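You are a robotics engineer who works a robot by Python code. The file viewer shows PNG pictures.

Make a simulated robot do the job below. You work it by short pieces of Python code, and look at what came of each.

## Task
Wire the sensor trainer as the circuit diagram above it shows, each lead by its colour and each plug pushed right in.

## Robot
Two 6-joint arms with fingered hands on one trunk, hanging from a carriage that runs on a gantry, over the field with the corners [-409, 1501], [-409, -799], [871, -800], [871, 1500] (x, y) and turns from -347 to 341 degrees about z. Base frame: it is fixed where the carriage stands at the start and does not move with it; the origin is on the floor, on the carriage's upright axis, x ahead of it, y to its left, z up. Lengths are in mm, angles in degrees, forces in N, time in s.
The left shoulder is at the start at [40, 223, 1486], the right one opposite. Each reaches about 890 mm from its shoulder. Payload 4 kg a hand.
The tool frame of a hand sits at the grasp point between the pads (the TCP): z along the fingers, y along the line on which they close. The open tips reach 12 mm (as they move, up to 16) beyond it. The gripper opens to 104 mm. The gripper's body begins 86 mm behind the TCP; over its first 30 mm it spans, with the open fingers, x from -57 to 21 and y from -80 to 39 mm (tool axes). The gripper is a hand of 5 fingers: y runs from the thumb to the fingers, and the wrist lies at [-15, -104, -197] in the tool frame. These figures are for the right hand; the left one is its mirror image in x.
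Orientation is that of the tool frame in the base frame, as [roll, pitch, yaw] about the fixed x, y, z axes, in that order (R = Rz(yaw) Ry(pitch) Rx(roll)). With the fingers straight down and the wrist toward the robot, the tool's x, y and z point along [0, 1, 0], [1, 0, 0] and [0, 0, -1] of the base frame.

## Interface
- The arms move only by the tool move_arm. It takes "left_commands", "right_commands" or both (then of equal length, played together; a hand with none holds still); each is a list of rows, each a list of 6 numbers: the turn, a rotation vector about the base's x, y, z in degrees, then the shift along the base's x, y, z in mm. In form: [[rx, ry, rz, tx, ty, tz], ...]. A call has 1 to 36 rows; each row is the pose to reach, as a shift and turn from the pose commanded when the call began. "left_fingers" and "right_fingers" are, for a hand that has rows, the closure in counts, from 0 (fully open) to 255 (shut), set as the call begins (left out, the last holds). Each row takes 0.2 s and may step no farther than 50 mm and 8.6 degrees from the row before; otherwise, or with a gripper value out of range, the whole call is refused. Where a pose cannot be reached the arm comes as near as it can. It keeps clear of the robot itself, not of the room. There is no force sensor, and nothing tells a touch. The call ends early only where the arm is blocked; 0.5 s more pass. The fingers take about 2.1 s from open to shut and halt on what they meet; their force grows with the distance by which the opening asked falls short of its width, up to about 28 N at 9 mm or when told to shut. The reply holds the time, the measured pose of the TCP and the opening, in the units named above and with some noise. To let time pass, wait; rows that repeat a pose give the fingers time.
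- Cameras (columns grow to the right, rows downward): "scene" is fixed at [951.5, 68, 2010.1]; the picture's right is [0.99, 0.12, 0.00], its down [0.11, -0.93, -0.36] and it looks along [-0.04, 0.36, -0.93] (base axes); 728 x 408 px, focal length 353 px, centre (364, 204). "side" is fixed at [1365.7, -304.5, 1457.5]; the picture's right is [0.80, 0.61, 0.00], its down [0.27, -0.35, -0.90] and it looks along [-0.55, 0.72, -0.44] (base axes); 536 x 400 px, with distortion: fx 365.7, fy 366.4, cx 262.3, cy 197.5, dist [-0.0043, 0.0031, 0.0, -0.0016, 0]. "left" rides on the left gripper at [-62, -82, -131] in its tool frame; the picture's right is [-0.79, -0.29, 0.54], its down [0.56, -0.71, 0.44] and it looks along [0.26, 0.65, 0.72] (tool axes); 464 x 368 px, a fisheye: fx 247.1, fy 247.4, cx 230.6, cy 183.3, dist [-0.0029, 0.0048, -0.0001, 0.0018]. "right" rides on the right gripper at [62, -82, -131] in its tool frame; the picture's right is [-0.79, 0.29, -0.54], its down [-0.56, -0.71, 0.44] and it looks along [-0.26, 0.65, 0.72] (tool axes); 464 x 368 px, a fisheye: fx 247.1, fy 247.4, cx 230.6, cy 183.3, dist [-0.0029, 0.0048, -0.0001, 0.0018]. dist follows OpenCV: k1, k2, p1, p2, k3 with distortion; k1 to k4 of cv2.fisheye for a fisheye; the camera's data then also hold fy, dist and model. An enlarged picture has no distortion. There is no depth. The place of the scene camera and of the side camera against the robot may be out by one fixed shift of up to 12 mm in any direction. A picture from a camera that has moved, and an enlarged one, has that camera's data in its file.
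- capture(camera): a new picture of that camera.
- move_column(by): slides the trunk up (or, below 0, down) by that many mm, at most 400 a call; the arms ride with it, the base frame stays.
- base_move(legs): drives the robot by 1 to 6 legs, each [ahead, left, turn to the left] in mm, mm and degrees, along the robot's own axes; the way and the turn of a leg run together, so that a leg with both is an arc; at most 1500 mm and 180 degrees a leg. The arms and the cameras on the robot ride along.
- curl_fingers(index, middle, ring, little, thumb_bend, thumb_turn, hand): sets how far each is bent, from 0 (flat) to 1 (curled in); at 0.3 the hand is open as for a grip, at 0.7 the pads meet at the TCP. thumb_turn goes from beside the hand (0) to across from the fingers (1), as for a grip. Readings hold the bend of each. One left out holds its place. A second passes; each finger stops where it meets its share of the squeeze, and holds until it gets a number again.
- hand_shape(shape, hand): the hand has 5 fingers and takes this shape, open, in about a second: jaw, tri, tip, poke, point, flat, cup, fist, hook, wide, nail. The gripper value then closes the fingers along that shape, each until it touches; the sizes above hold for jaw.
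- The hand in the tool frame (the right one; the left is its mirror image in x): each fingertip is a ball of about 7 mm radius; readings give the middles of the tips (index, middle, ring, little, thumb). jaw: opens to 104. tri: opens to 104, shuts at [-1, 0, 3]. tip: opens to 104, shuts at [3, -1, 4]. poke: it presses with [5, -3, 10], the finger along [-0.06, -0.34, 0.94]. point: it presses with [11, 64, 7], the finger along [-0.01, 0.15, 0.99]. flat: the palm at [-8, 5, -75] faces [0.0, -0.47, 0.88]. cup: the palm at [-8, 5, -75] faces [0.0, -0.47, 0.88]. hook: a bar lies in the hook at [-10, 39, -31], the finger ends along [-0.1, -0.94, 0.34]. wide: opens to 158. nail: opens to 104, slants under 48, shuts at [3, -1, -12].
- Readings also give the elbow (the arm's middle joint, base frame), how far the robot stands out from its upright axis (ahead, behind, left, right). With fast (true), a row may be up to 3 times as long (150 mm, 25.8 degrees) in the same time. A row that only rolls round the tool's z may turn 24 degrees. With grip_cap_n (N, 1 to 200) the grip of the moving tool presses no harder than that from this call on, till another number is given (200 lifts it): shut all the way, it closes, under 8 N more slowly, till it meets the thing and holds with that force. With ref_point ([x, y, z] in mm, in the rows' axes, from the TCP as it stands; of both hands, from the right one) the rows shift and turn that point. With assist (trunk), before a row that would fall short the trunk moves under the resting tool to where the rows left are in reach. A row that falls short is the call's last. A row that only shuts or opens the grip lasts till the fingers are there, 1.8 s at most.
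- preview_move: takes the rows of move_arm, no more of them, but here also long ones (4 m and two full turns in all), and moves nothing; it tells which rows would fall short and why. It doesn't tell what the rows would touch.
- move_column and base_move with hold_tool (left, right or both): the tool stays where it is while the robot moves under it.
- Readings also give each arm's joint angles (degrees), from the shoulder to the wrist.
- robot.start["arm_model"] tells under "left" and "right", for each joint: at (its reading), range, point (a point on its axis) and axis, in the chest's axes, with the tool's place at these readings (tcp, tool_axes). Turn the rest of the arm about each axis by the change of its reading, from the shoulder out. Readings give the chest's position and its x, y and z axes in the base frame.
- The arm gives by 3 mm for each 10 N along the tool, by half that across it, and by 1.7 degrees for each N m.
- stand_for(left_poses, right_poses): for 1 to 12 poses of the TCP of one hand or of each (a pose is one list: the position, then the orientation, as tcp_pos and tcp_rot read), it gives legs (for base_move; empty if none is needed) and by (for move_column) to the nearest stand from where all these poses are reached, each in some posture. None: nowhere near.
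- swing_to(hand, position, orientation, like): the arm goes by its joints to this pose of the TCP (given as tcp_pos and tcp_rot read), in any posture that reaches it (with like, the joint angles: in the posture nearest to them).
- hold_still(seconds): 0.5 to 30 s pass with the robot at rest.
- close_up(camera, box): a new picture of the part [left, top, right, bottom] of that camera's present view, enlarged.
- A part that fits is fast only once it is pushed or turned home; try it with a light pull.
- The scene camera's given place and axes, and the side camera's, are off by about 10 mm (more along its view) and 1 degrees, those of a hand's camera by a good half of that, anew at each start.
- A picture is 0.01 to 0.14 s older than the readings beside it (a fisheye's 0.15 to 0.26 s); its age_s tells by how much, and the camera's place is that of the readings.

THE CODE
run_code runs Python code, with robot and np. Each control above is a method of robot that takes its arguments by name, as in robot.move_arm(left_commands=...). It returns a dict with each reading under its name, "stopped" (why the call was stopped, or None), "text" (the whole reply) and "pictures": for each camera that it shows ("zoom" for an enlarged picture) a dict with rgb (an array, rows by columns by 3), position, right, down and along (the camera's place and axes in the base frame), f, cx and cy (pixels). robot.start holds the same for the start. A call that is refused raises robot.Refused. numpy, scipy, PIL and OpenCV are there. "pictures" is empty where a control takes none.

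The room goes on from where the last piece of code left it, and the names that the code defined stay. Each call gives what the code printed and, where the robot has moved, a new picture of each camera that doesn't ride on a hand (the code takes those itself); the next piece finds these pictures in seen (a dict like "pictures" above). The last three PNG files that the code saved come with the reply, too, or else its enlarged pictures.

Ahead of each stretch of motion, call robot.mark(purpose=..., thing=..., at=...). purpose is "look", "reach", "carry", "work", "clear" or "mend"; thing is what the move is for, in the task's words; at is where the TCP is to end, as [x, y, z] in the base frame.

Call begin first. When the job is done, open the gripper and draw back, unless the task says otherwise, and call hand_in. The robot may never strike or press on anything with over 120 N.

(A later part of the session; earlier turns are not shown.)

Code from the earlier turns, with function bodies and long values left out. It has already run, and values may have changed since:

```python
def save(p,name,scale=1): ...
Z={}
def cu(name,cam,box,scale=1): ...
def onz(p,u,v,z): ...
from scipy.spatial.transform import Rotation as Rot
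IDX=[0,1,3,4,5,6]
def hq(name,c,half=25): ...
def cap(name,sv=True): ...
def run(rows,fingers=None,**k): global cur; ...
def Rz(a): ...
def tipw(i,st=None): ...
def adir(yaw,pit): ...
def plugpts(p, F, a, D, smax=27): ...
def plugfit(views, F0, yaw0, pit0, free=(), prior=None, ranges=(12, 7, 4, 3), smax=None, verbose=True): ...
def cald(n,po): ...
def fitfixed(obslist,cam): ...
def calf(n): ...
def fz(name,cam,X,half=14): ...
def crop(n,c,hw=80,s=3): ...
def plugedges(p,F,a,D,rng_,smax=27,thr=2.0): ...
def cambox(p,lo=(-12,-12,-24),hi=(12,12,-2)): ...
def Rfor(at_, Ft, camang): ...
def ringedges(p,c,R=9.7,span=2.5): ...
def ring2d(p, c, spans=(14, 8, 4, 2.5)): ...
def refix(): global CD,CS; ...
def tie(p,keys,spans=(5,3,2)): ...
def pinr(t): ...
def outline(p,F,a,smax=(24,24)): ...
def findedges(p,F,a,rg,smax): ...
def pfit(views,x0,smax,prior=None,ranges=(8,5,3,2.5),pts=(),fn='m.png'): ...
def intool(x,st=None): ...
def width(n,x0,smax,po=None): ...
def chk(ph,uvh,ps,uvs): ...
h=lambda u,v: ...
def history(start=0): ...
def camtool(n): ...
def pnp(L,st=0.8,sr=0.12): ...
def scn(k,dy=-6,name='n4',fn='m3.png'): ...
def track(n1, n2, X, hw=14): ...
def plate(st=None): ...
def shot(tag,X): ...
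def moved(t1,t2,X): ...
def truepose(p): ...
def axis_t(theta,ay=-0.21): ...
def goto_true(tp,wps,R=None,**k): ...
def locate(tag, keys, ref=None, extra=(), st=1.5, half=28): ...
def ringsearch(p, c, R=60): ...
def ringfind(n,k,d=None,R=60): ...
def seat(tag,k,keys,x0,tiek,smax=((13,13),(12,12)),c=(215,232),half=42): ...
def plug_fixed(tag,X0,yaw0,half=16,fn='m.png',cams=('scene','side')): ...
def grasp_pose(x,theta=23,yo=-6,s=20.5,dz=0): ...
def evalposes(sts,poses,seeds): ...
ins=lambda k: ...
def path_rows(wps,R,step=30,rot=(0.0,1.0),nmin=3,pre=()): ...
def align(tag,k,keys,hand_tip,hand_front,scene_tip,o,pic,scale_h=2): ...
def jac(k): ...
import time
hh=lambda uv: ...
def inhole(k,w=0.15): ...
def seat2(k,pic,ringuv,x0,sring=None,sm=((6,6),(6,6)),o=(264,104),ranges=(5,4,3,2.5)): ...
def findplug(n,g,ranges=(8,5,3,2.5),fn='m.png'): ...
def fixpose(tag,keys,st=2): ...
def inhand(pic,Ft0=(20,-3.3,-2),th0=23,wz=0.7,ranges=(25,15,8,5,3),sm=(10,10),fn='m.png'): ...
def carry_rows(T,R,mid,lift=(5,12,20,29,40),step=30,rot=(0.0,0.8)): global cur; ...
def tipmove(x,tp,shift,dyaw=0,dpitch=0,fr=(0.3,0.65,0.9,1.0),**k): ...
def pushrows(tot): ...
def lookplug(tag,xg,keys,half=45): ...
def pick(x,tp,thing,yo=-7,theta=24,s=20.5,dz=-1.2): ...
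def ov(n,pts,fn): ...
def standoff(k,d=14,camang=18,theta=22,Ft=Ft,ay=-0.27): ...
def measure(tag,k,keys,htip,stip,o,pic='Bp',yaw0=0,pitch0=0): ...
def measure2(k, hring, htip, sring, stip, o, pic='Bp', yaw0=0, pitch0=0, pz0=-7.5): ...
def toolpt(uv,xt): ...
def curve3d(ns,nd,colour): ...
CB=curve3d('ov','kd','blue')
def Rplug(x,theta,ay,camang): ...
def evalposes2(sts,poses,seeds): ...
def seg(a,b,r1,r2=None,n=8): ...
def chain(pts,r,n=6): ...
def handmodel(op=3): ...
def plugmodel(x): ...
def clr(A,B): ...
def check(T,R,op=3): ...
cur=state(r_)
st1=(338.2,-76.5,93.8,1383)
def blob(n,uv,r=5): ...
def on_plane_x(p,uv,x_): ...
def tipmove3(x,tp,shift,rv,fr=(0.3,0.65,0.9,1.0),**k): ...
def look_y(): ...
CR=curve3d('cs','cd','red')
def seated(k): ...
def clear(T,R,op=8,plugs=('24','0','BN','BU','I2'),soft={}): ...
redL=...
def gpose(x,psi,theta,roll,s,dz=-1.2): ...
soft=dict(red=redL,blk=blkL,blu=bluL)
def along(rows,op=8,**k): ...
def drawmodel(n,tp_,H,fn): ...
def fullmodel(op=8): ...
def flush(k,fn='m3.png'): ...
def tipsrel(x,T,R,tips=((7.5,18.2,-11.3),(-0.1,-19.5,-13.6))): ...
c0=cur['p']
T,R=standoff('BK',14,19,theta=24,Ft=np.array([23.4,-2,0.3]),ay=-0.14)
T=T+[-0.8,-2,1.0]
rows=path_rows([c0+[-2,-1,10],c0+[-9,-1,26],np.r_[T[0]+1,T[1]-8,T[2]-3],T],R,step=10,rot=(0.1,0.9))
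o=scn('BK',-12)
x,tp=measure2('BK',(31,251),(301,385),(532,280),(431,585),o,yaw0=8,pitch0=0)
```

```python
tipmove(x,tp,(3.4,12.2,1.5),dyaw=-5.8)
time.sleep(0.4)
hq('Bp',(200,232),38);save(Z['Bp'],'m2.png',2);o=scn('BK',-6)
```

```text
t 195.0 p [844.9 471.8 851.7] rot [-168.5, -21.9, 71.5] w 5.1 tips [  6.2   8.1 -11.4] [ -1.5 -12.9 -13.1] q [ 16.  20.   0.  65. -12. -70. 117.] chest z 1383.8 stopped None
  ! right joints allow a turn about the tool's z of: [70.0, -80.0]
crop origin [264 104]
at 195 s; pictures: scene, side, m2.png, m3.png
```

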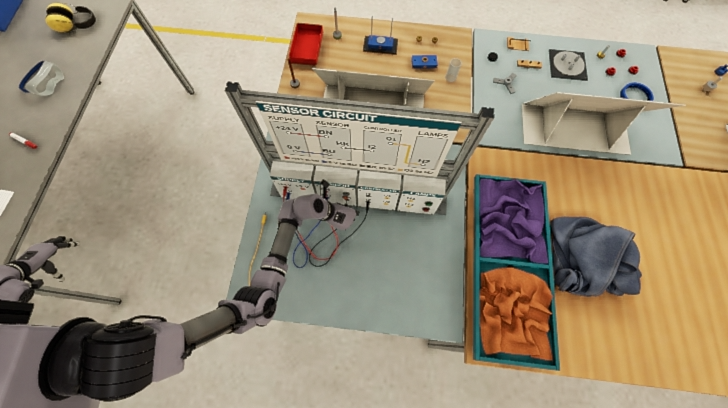

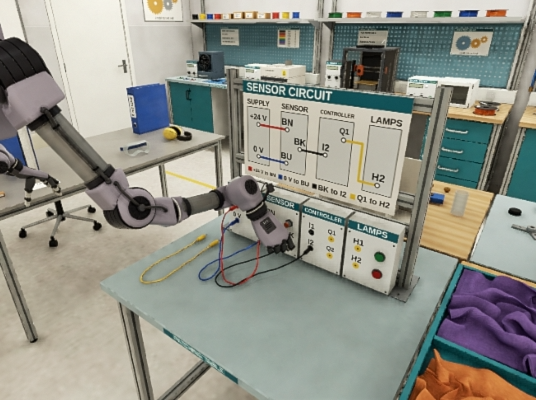

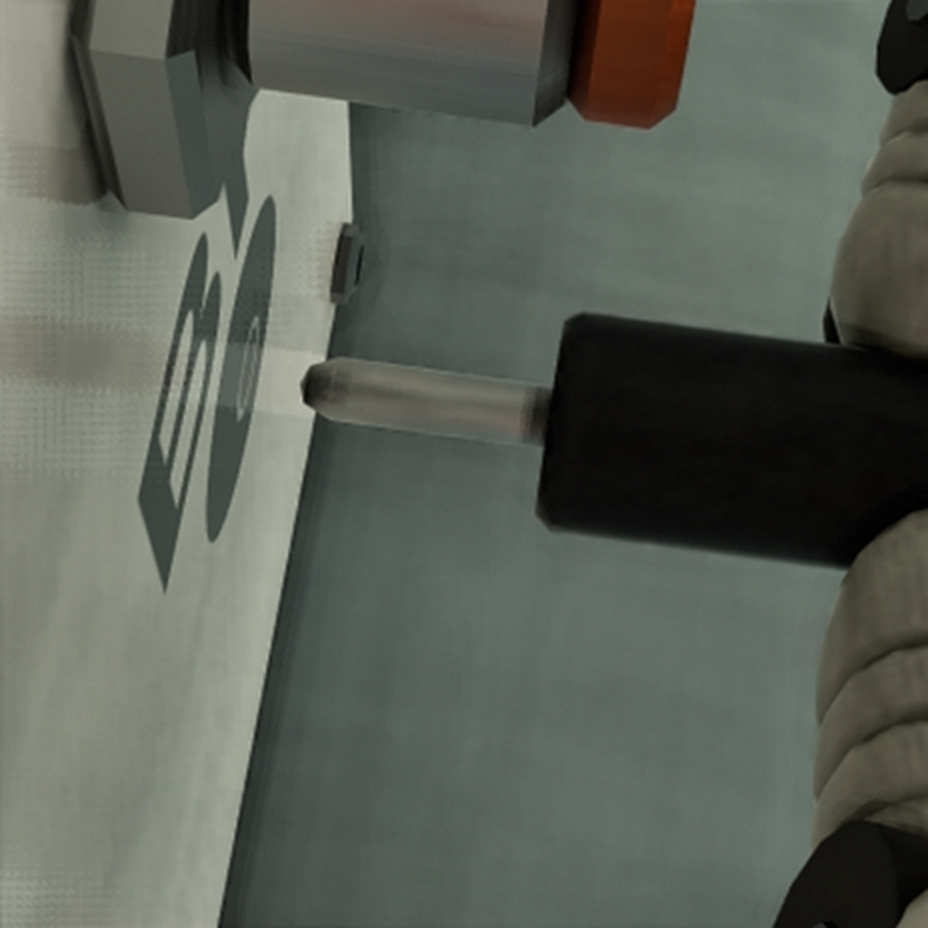

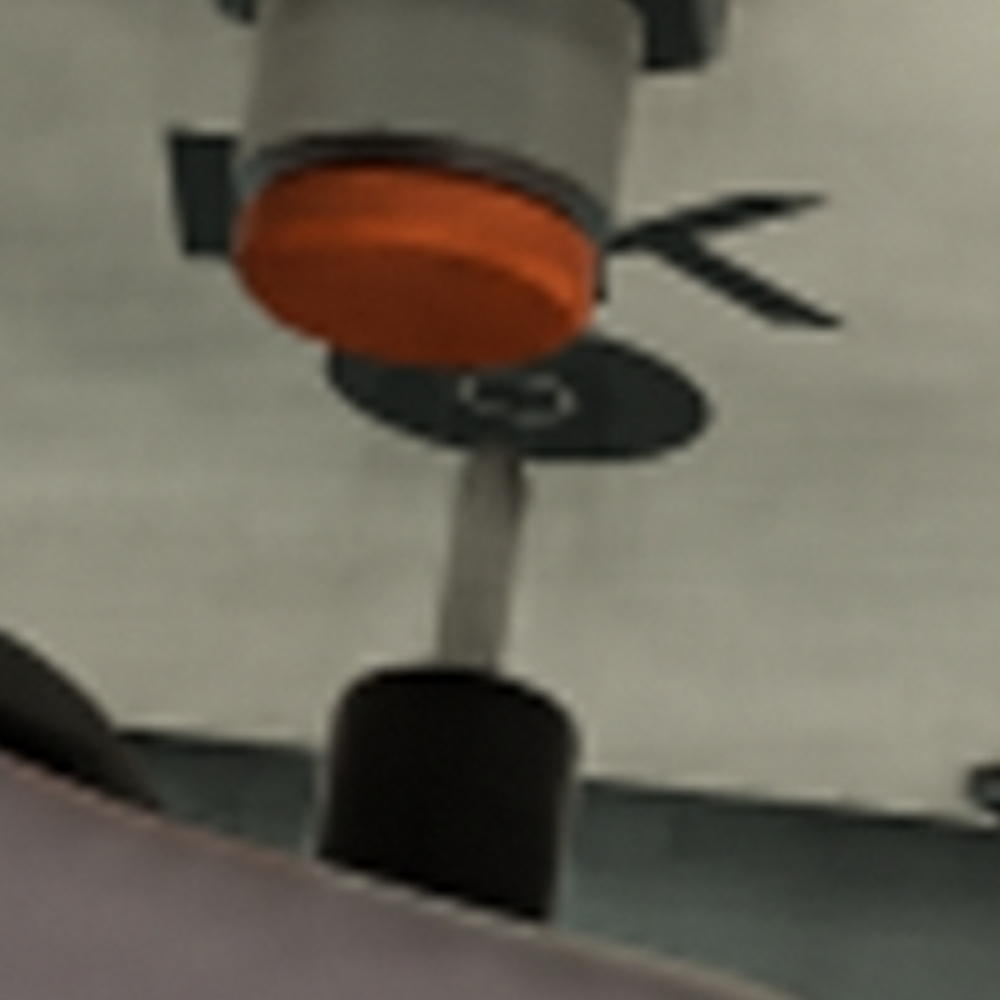

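```python
x,tp=measure2('BK',(247.5,367),(301,385),(518,397),(499,441),o,yaw0=0,pitch0=0)
```

```text
pnp [-0.45, -0.47, -0.02] [0.0, -0.0, 0.0] res [-0.0, -0.0, -0.2, -0.2, -0.0, 0.0, -0.0, 0.0]
tip-socket: both [-0.68 -2.94  0.81] [0.29 0.29] lateral [-0.62 -3.1   0.02] vertical [-1.4  -3.32  2.49]
F [848.13, 495.75, 857.07] yaw/pitch [-0.0, -0.0] tip [848.13, 509.7, 857.06] [(40, 33, 0.9)]
in tool F [22.04, -3.86, 2.83] axis [0.88, -0.24, 0.41] theta 25.0 pinch [3.5, 1.2, -5.83]
hand-only tip-socket [-0.18 -3.01 -1.38] true [845.53 474.27 850.69] reading [844.9 471.8 851.7]
at 195 s; pictures: m.png
```

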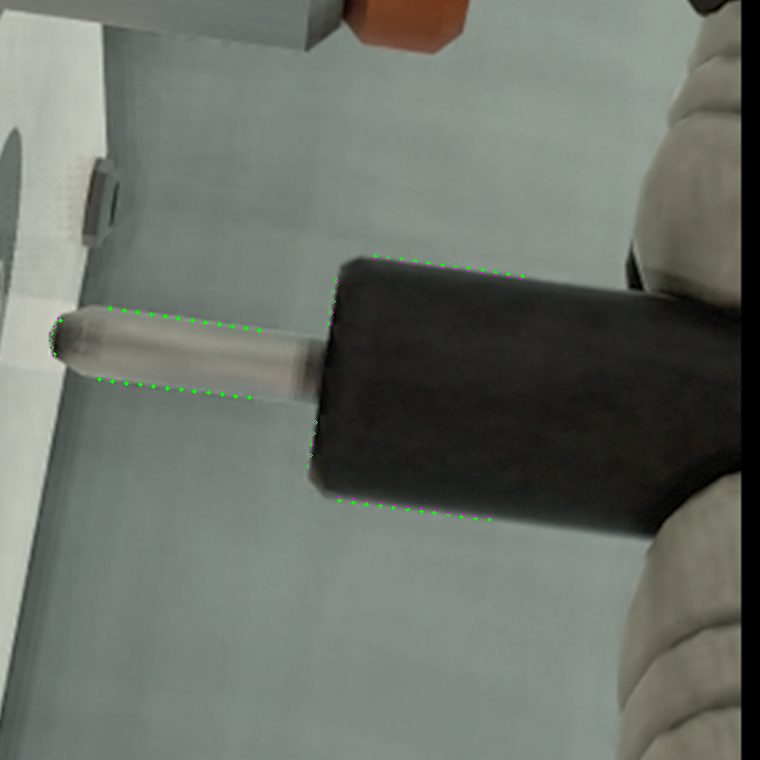

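```python
robot.mark(purpose='work',thing='second black plug into socket BK',at=[float(v) for v in cur['p']+[0,17,0]])
run([[0,0,0,0.3,1.2,0],[0,0,0,0.3,2.8,0],[0,0,0,0.3,4.5,0],[0,0,0,0.3,6.0,0]])
time.sleep(0.4)
hq('Bp',(200,232),38);save(Z['Bp'],'m2.png',2);o=scn('BK',-6)
```

```text
t 196.2 p [845.7 476.  851.6] rot [-168.5, -21.9, 71.5] w 5.1 tips [  6.2   8.1 -11.4] [ -1.5 -12.9 -13.1] q [ 17.  20.   0.  64. -12. -70. 116.] chest z 1383.8 stopped None
  ! right joints allow a turn about the tool's z of: [60.0, -80.0]
crop origin [264 104]
at 196 s; pictures: scene, side, m2.png, m3.png
```

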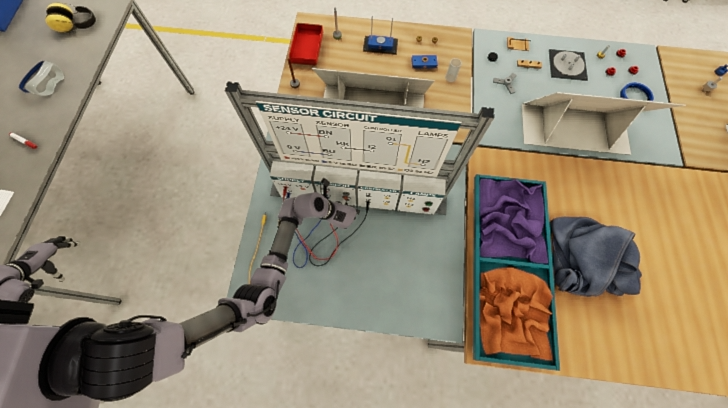

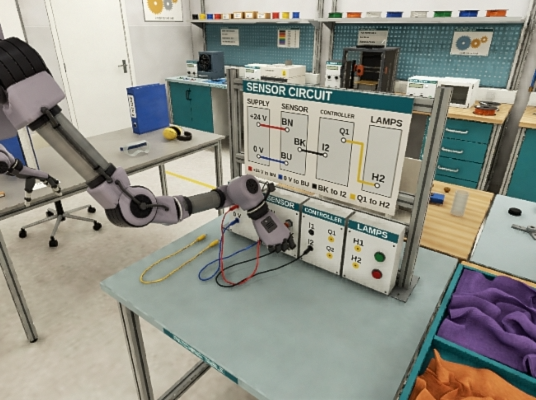

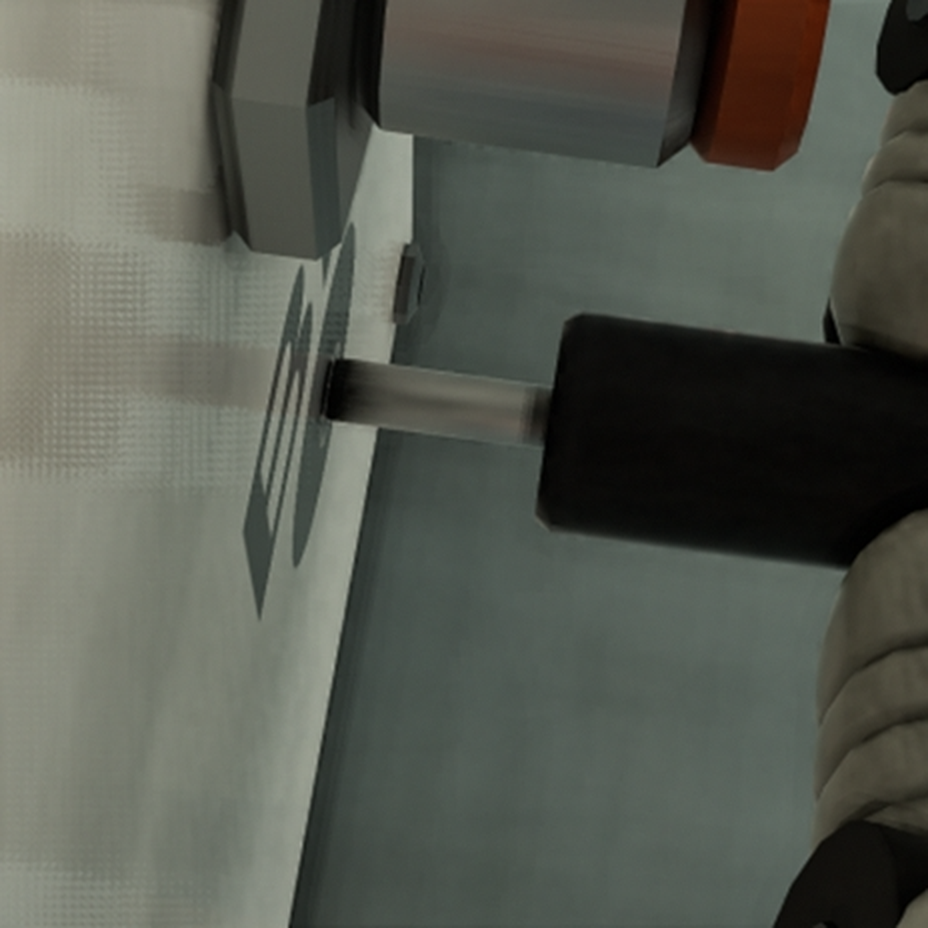

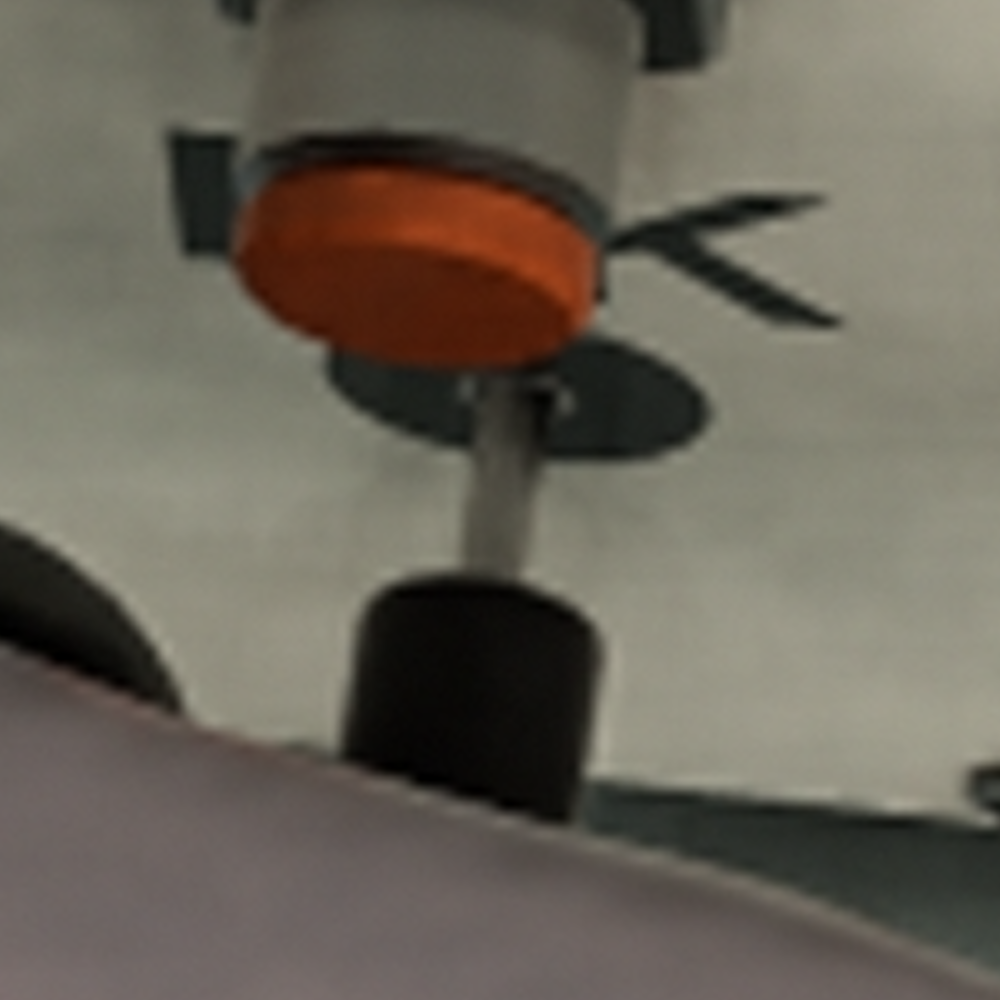

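```python
XP=plate();shot('p0',XP)
rows=pushrows((-1.6,22.8,5.0));print(np.round(rows,1)[:,3:].tolist())
run(rows,fingers=255,grip_cap_n=24)
time.sleep(0.4)
shot('p1',XP);print('moved',moved('p0','p1',XP))
cap('b2');o=scn('BK',-6)
```

```text
[[-0.0, 1.1, 0.2], [-0.2, 4.1, 0.9], [-0.4, 7.8, 1.7], [-0.6, 11.4, 2.5], [-0.9, 15.0, 3.3], [-1.2, 18.2, 4.0], [-1.4, 20.7, 4.6], [-1.6, 22.8, 5.0]]
t 198.0 p [846.1 490.8 850.9] rot [-168.7, -21.1, 71.2] w 4.1 tips [  6.2   8.1 -11.4] [ -3.9  -9.6 -14.1] q [ 21.  20.   0.  58. -14. -69. 116.] chest z 1384.6 stopped None
  ! right joints allow a turn about the tool's z of: [50.0, -80.0]
moved [ 1.03 13.67  0.04]
crop origin [264 104]
at 198 s; pictures: scene, side, b2.png, m3.png
```

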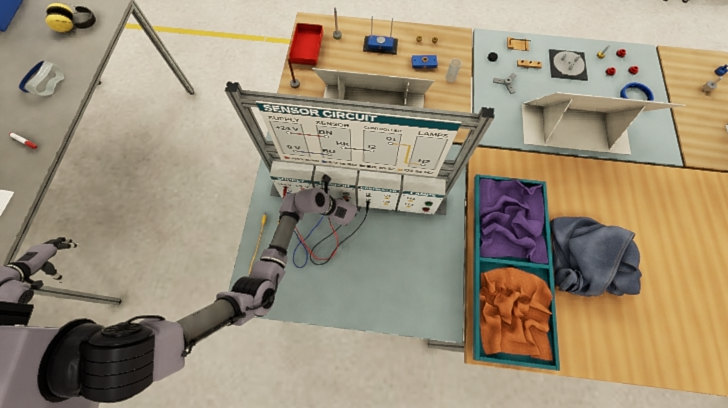

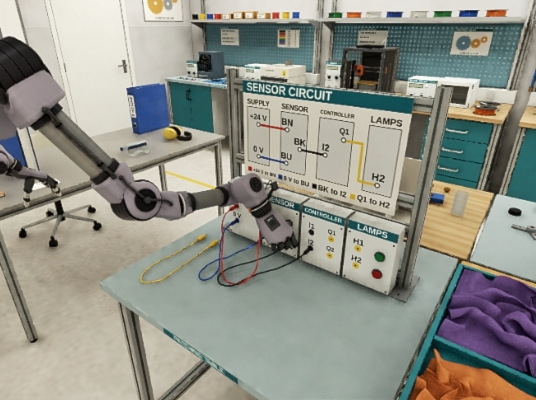

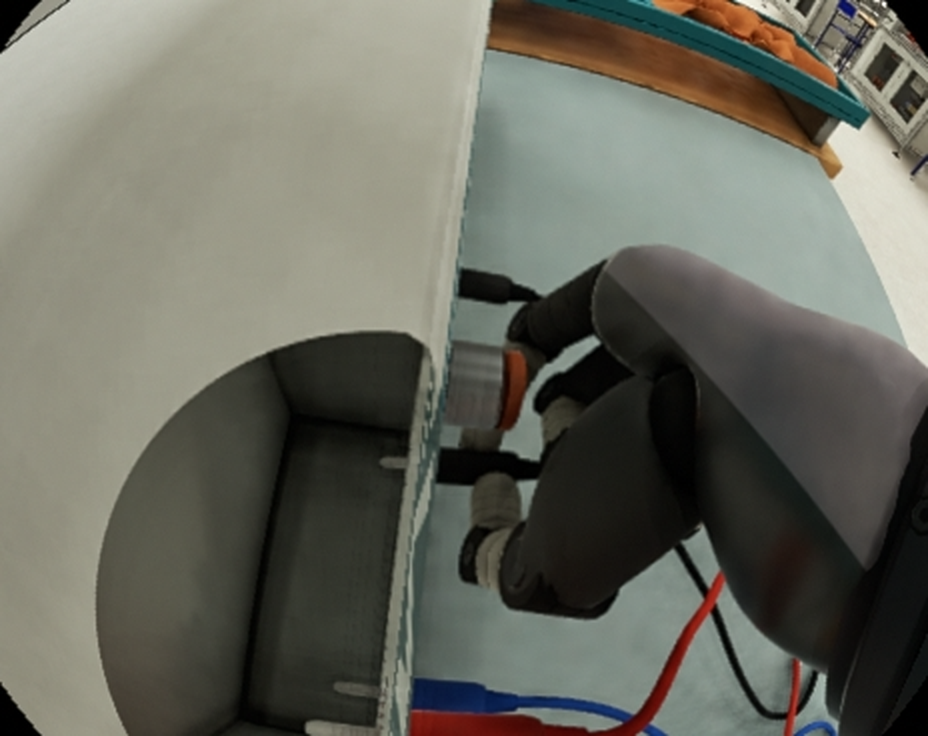

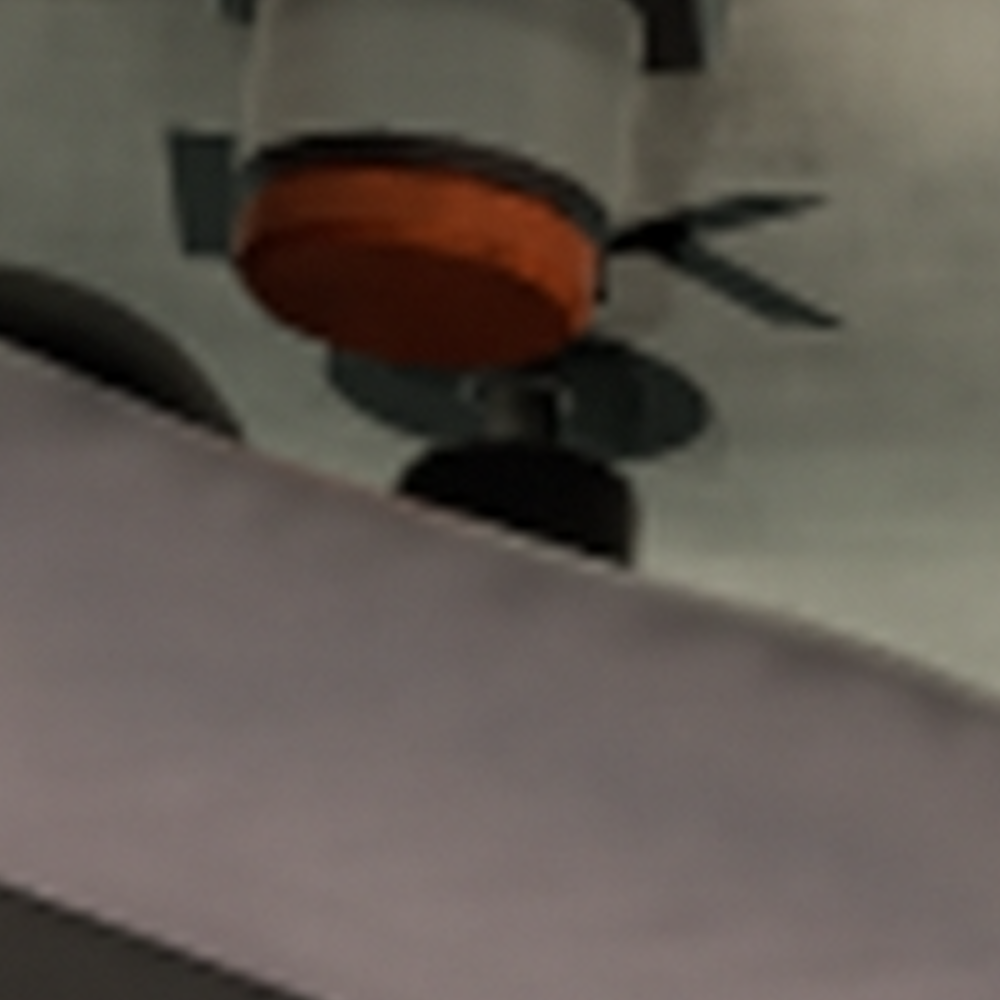

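```python
run([[0,0,0,-1.6,0,0],[0,0,0,-3.0,0.6,0.1],[0,0,0,-3.4,1.8,0.4],[0,0,0,-3.4,2.6,0.6]])
time.sleep(0.4)
shot('p1',XP);print('moved',moved('p0','p1',XP))
hq('Bp',(225,232),45);save(Z['Bp'],'m2.png',2);o=scn('BK',-6)
```

```text
t 199.1 p [844.7 492.6 851.9] rot [-168.8, -21.4, 71.1] w 3.6 tips [  6.2   7.9 -10.6] [ -3.2 -10.  -13.7] q [ 22.  19.   0.  57. -14. -69. 116.] chest z 1384.5 stopped None
  ! right joints allow a turn about the tool's z of: [50.0, -80.0]
moved [-1.75 17.7   1.35]
crop origin [264 104]
at 199 s; pictures: scene, side, m2.png, m3.png
```

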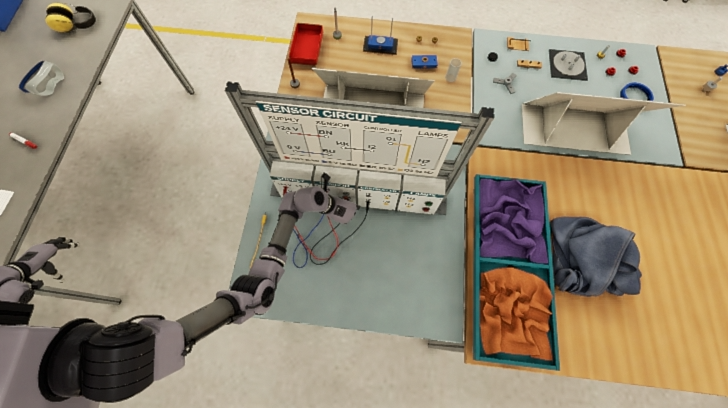

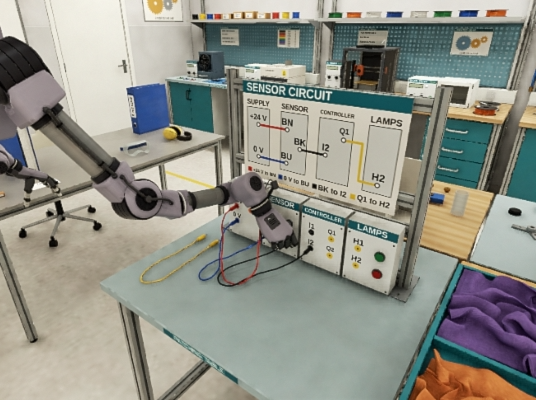

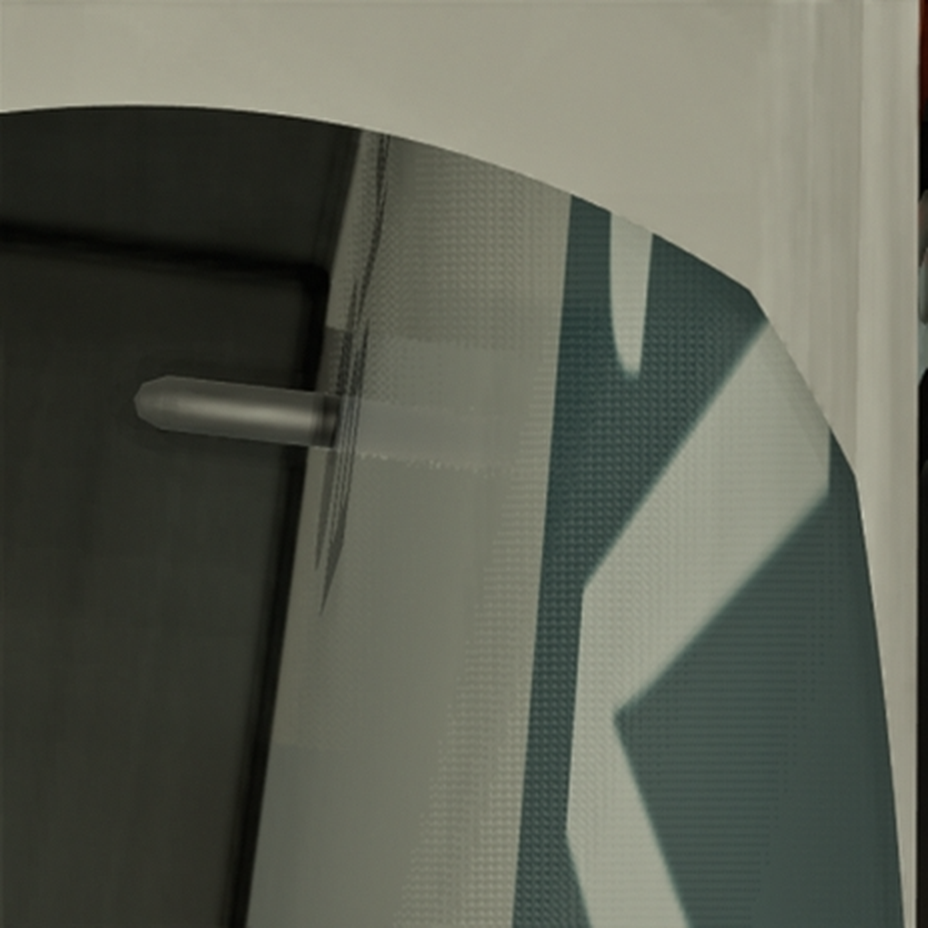

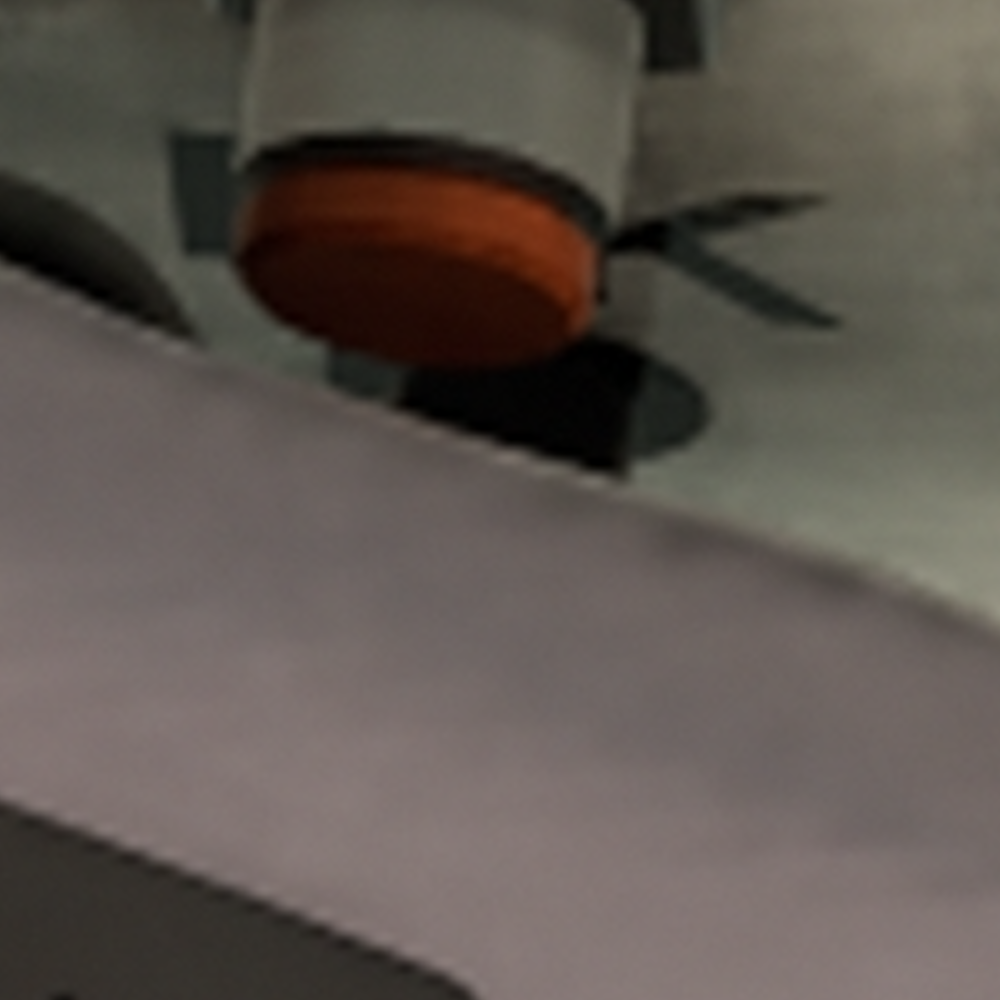

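```python
run([[0,0,0,1.0,-4,-1.3],[0,0,0,2.3,-8.3,-2.8],[0,0,0,3.3,-11.5,-3.8],[0,0,0,3.7,-13.5,-4.3]])
time.sleep(0.4)
shot('p2',XP);print('moved',moved('p0','p2',XP));o=scn('BK',-6)
cu('cs','scene',[225,185,405,300]);cu('cd','side',[120,190,330,320])
```

```text
t 200.1 p [844.7 492.1 851.1] rot [-168.5, -21.9, 71.5] w 3.6 tips [  6.2   7.9 -10.6] [ -0.5 -11.4 -13. ] q [ 20.  20.   0.  60. -13. -69. 116.] chest z 1384.5 stopped None
  ! right joints allow a turn about the tool's z of: [60.0, -80.0]
moved [-1.17 14.31  0.07]
crop origin [264 104]
cs (408, 728, 3) 1253.6 537.8 67.4
cd (396, 536, 3) 933.1 362.7 51.1
at 200 s; pictures: scene, side, m3.png, cs.png, cd.png
```

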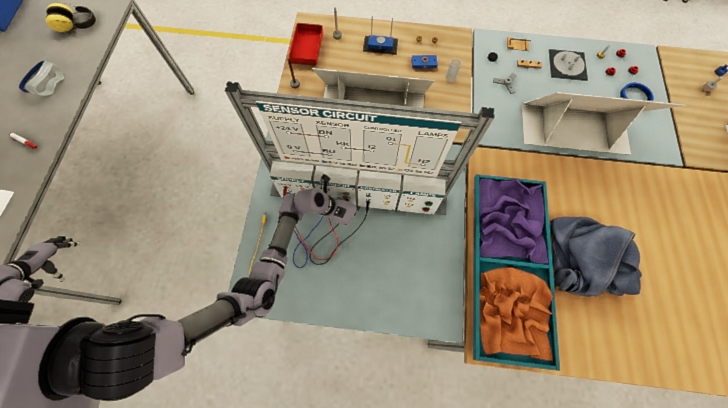

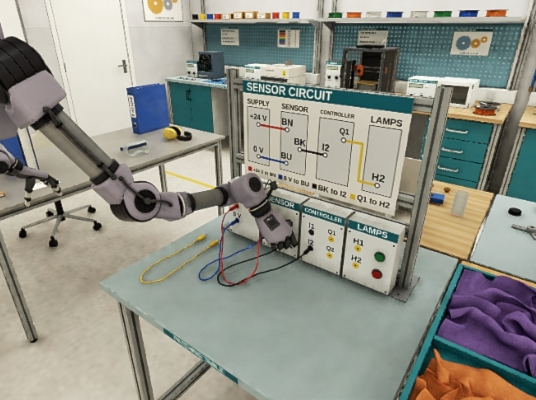

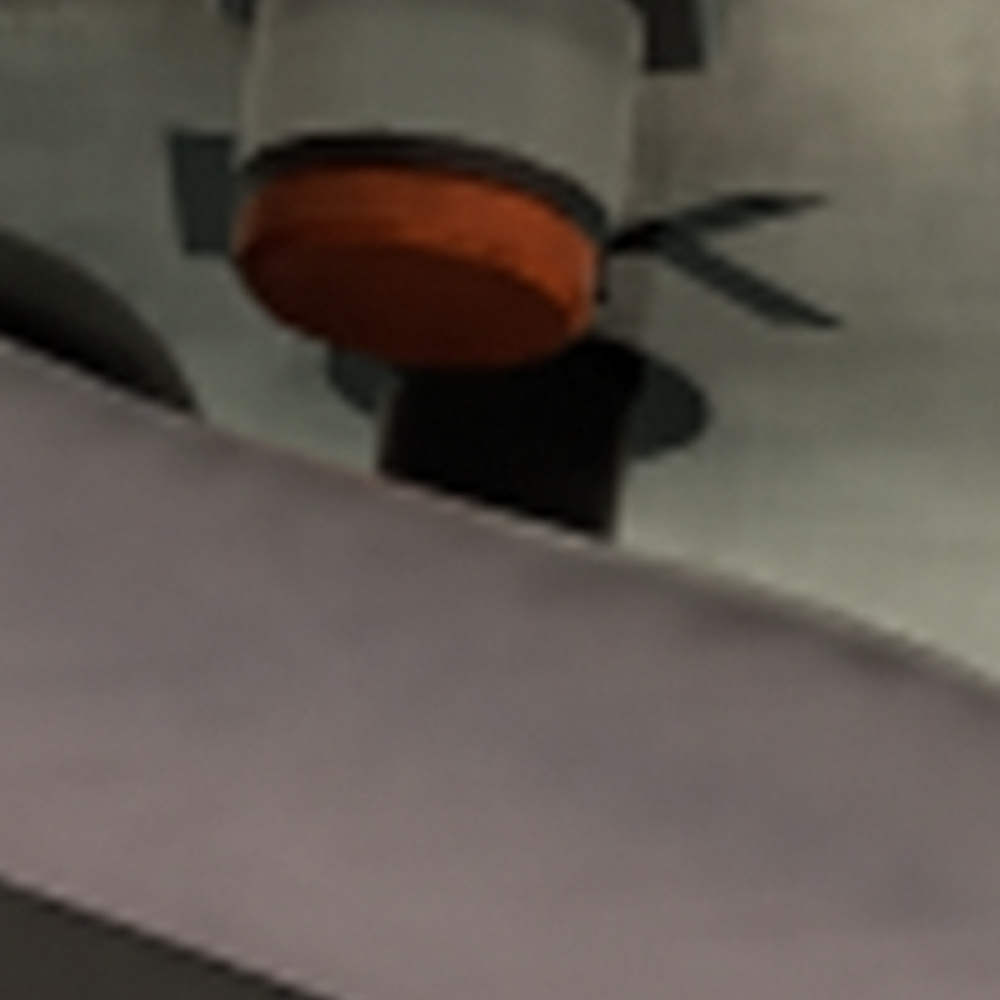

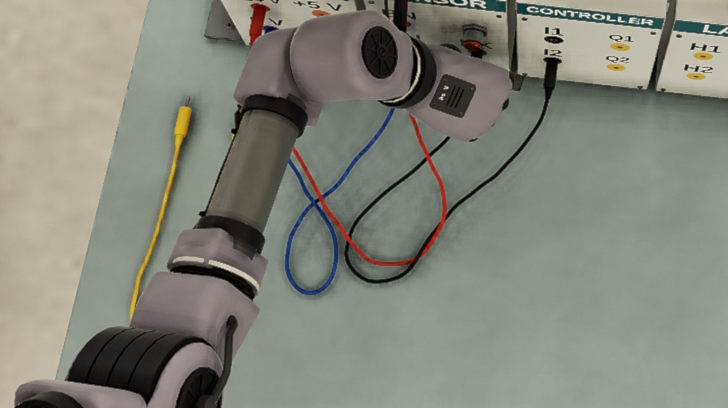

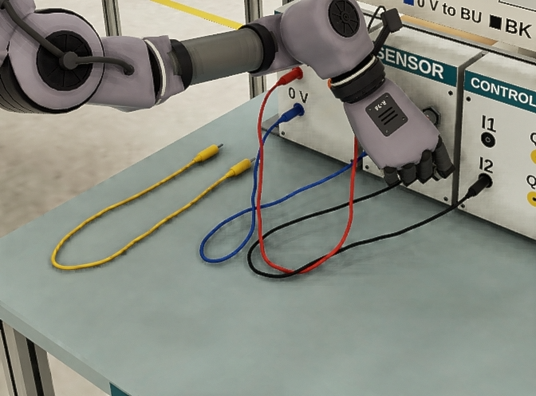

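```python
pd=calf('cd')
Ypts=[(205,155),(192,176),(160,187),(130,199),(95,218),(65,238),(54,255),(58,266),(75,268),(105,261),(135,243),(170,218),(200,196),(225,178)]
Yc=np.array([onz(pd,u,v,799.3) for u,v in [(197,160)]+Ypts[1:]]);print(Yc.round().tolist(),np.linalg.norm(np.diff(Yc,axis=0),axis=1).sum())
Fk=onz(pd,249,162.5,803.4);Nk=onz(pd,232,172,803.4);print(Fk,Nk)
fz('y2d','side',(Fk+Nk)/2,14);p=calf('y2d');p['skip']=(1,)
xY2=pfit([p],np.r_[Fk,0,0],[(26,26)],prior=lambda x:[(x[2]-803.4)/0.02,x[4]/0.05],ranges=(12,8,5,3,2.5),fn='m.png')
for nm,C_ in (('red',CR),('blue',CB)):
    m=C_[(C_[:,0]<720)&(C_[:,1]>300)];m=m[np.argsort(m[:,1])];print(nm,m[::max(1,len(m)//22)].round().tolist())
cu('cd2','side',[195,205,275,285],2)
```

```text
[[549.0, 406.0, 799.0], [572.0, 375.0, 799.0], [558.0, 333.0, 799.0], [548.0, 292.0, 799.0], [545.0, 240.0, 799.0], [549.0, 193.0, 799.0], [565.0, 166.0, 799.0], [586.0, 156.0, 799.0], [604.0, 165.0, 799.0], [621.0, 194.0, 799.0], [622.0, 236.0, 799.0], [618.0, 294.0, 799.0], [613.0, 349.0, 799.0], [609.0, 397.0, 799.0]] 535.5428950962803
[613.19 438.4  803.4 ] [611.3  408.29 803.4 ]
F [612.23, 437.67, 803.4] yaw/pitch [-0.2, 0.0] tip [612.27, 451.62, 803.4] [(86, 85, 0.48)]
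red [[692.0, 388.0, 924.0], [685.0, 398.0, 883.0], [678.0, 400.0, 913.0], [680.0, 402.0, 879.0], [676.0, 403.0, 899.0], [678.0, 404.0, 876.0], [673.0, 406.0, 903.0], [672.0, 407.0, 888.0], [670.0, 409.0, 902.0], [676.0, 410.0, 836.0], [674.0, 412.0, 829.0], [665.0, 414.0, 876.0], [664.0, 416.0, 875.0], [661.0, 418.0, 896.0], [667.0, 419.0, 822.0], [657.0, 422.0, 892.0], [655.0, 426.0, 867.0], [652.0, 428.0, 872.0], [649.0, 433.0, 859.0], [645.0, 442.0, 905.0], [636.0, 449.0, 834.0], [630.0, 458.0, 825.0], [621.0, 470.0, 798.0]]
blue [[685.0, 301.0, 805.0], [718.0, 336.0, 823.0], [718.0, 341.0, 869.0], [708.0, 346.0, 836.0], [698.0, 356.0, 831.0], [694.0, 361.0, 806.0], [690.0, 367.0, 828.0], [689.0, 371.0, 844.0], [688.0, 372.0, 838.0], [686.0, 374.0, 846.0], [685.0, 375.0, 832.0], [683.0, 377.0, 832.0], [681.0, 380.0, 833.0], [679.0, 381.0, 835.0], [677.0, 383.0, 833.0], [675.0, 385.0, 829.0], [673.0, 388.0, 826.0], [669.0, 393.0, 839.0], [663.0, 404.0, 847.0], [658.0, 413.0, 847.0], [649.0, 426.0, 849.0], [641.0, 443.0, 852.0], [639.0, 465.0, 858.0]]
cd2 (396, 536, 3) 1812.0 402.9 -37.2
at 200 s; pictures: m.png, cd2.png
```

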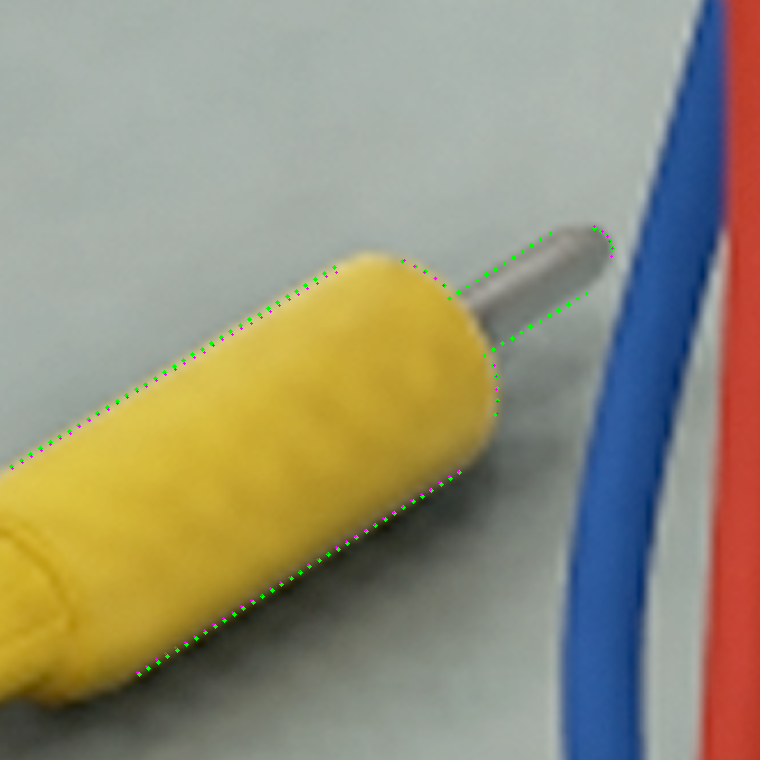

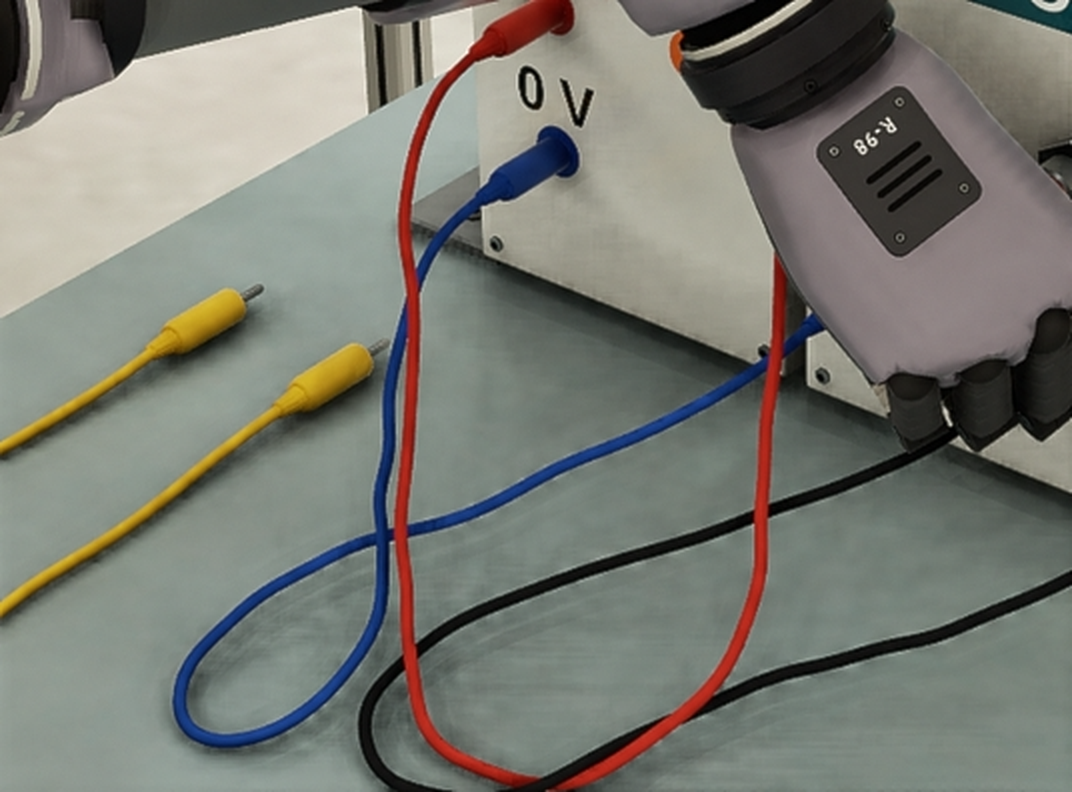

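```python
redA=chain([(638,470,914),(640,455,911),(645,442,905),(657,422,892),(670,408,880),(690,390,864),(720,355,835),(750,320,810),(780,305,802)],2.2)
bluA=chain([(638,470,858),(641,443,853),(649,426,849),(658,413,845),(669,393,838),(685,375,830),(702,350,818),(712,320,805)],2.2)
blkB=chain([(848,470,858),(843,445,852),(820,410,835),(780,375,812)],2.2)
soft=dict(redA=redA,bluA=bluA,red=redL,blkB=blkB)
xY1=np.array([551,436,803.4,0,0.])
for yo in (-7,-12,-16):
    T,R=grasp_pose(xY2,24,yo,20.5,-1.2);print(yo,T.round(1),clear(T,R,9,plugs=('0','24'),soft=dict(redA=redA,bluA=bluA,y1=plugmodel(xY1)[0])),evalposes2([st1],[(T,R),(T+[0,0,27],R)],[cur['q'][IDX]])[1].round())
T,R=grasp_pose(xY2,24,-12,20.5,25);T=T+[-2,-1.5,1]
c0=cur['p']-[0,1.5,0]
wps=[c0+[0,-9,16],c0+[-3,-42,42],(770,405,920),(660,398,918),(608,404,880),T]
rows=path_rows(wps,R,step=34,rot=(0.15,0.9))
along(rows,9,plugs=('0','24','BN','BU','BK','I2'),soft=soft)
print(robot.preview_move(right_commands=rows)['text'][:60])
```

```text
-7 [610.5 417.7 792.6] {'panel': ('cam', 67.0), 'table': ('index', 1.3), 'nose': ('index', 208.5), '0': ('back', 58.1), '24': ('back', 76.1), 'redA': ('back', 26.4), 'bluA': ('back', 0.5), 'y1': ('thumb', 5.3)} [[14. 14.]]
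-12 [610.6 417.9 792.6] {'panel': ('cam', 60.1), 'table': ('index', 1.3), 'nose': ('index', 211.0), '0': ('back', 60.9), '24': ('back', 77.8), 'redA': ('back', 29.1), 'bluA': ('back', 2.4), 'y1': ('thumb', 5.2)} [[14. 13.]]
-16 [610.6 418.  792.6] {'panel': ('cam', 54.7), 'table': ('index', 1.3), 'nose': ('index', 213.2), '0': ('back', 63.0), '24': ('back', 79.1), 'redA': ('back', 31.3), 'bluA': ('back', 3.9), 'y1': ('thumb', 5.3)} [[14. 13.]]
[845. 485. 863.] {'BN': ('thumb', 11.9), 'BK': ('index', 9.5)}
[844. 472. 876.] {'BN': ('thumb', 13.5)}
[842. 453. 890.] {}
[834. 436. 902.] {}
[808. 418. 913.] {}
[776. 406. 920.] {}
[744. 402. 920.] {}
[709. 400. 919.] {}
[676. 398. 919.] {}
[645. 398. 915.] {}
[616. 401. 896.] {}
[608. 405. 875.] {}
[608. 409. 854.] {'redA': ('index', 7.9)}
[608. 413. 835.] {'redA': ('index', 7.8), 'bluA': ('index', 7.4)}
[609. 416. 820.] {'bluA': ('index', -1.6)}
right hand would fall short: row 12 (row 12: the arm would m
at 200 s; pictures: scene, side
```

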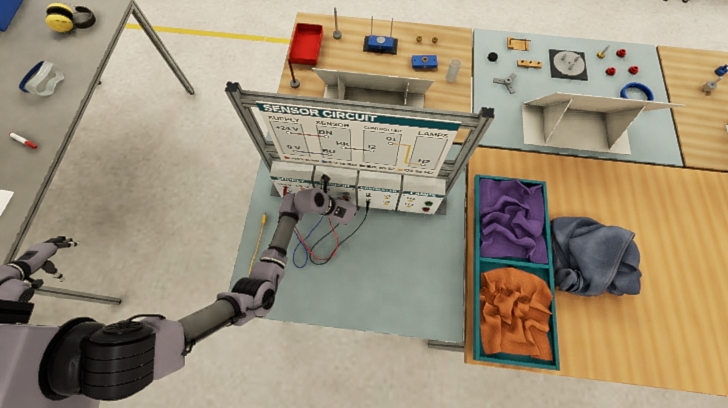

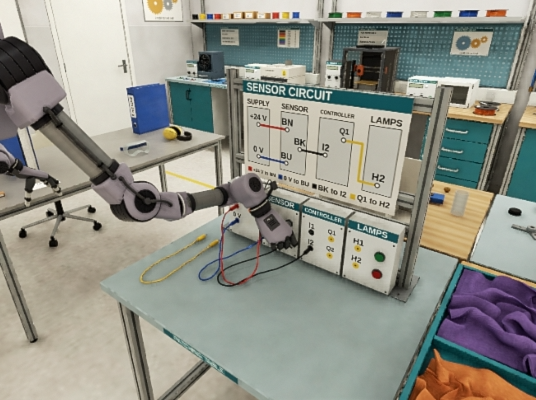

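```python
print(robot.preview_move(right_commands=rows)['text'])
def poses_of(rows): return [(cur['p']+r_[3:],Rot.from_rotvec(r_[:3],degrees=True).as_matrix()@cur['R']) for r_ in np.array(rows)]
Q,mg=evalposes2([st1],poses_of(rows),[cur['q'][IDX]]);print(np.c_[Q[0].round(),mg[0].round()])
```

```text
right hand would fall short: row 12 (row 12: the arm would meet the robot's body; short by 8.0 mm and 0.0 degrees; another posture of the arm reaches the last pose; with assist the robot looks for a place from which the rows are in reach)
right fingertips at the last pose, as now bent (base frame): [[618.0, 415.0, 834.0], [603.0, 383.0, 872.0], [597.0, 365.0, 872.0], [591.0, 350.0, 869.0], [597.0, 411.0, 834.0]]
[[ 18.  20.  64. -13. -72. 116.  43.]
 [ 15.  21.  71. -11. -75. 115.  40.]
 [ 11.  23.  79.  -9. -79. 116.  36.]
 [  7.  23.  85.  -9. -83. 116.  32.]
 [  4.  21.  93. -12. -87. 117.  28.]
 [  2.  16.  97. -17. -90. 116.  25.]
 [  2.  11.  98. -24. -91. 114.  24.]
 [  3.   4.  99. -31. -91. 113.  24.]
 [  3.  -2.  98. -38. -90. 112.  21.]
 [  3.  -7.  96. -44. -88. 112.  16.]
 [  3. -12.  91. -49. -85. 115.  11.]
 [  4. -12.  86. -50. -82. 118.  11.]
 [  4. -11.  82. -50. -79. 121.  12.]
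 [  5. -11.  77. -50. -77. 124.  12.]
 [  6. -10.  73. -50. -75. 127.  13.]]
at 200 s; pictures: scene, side
```

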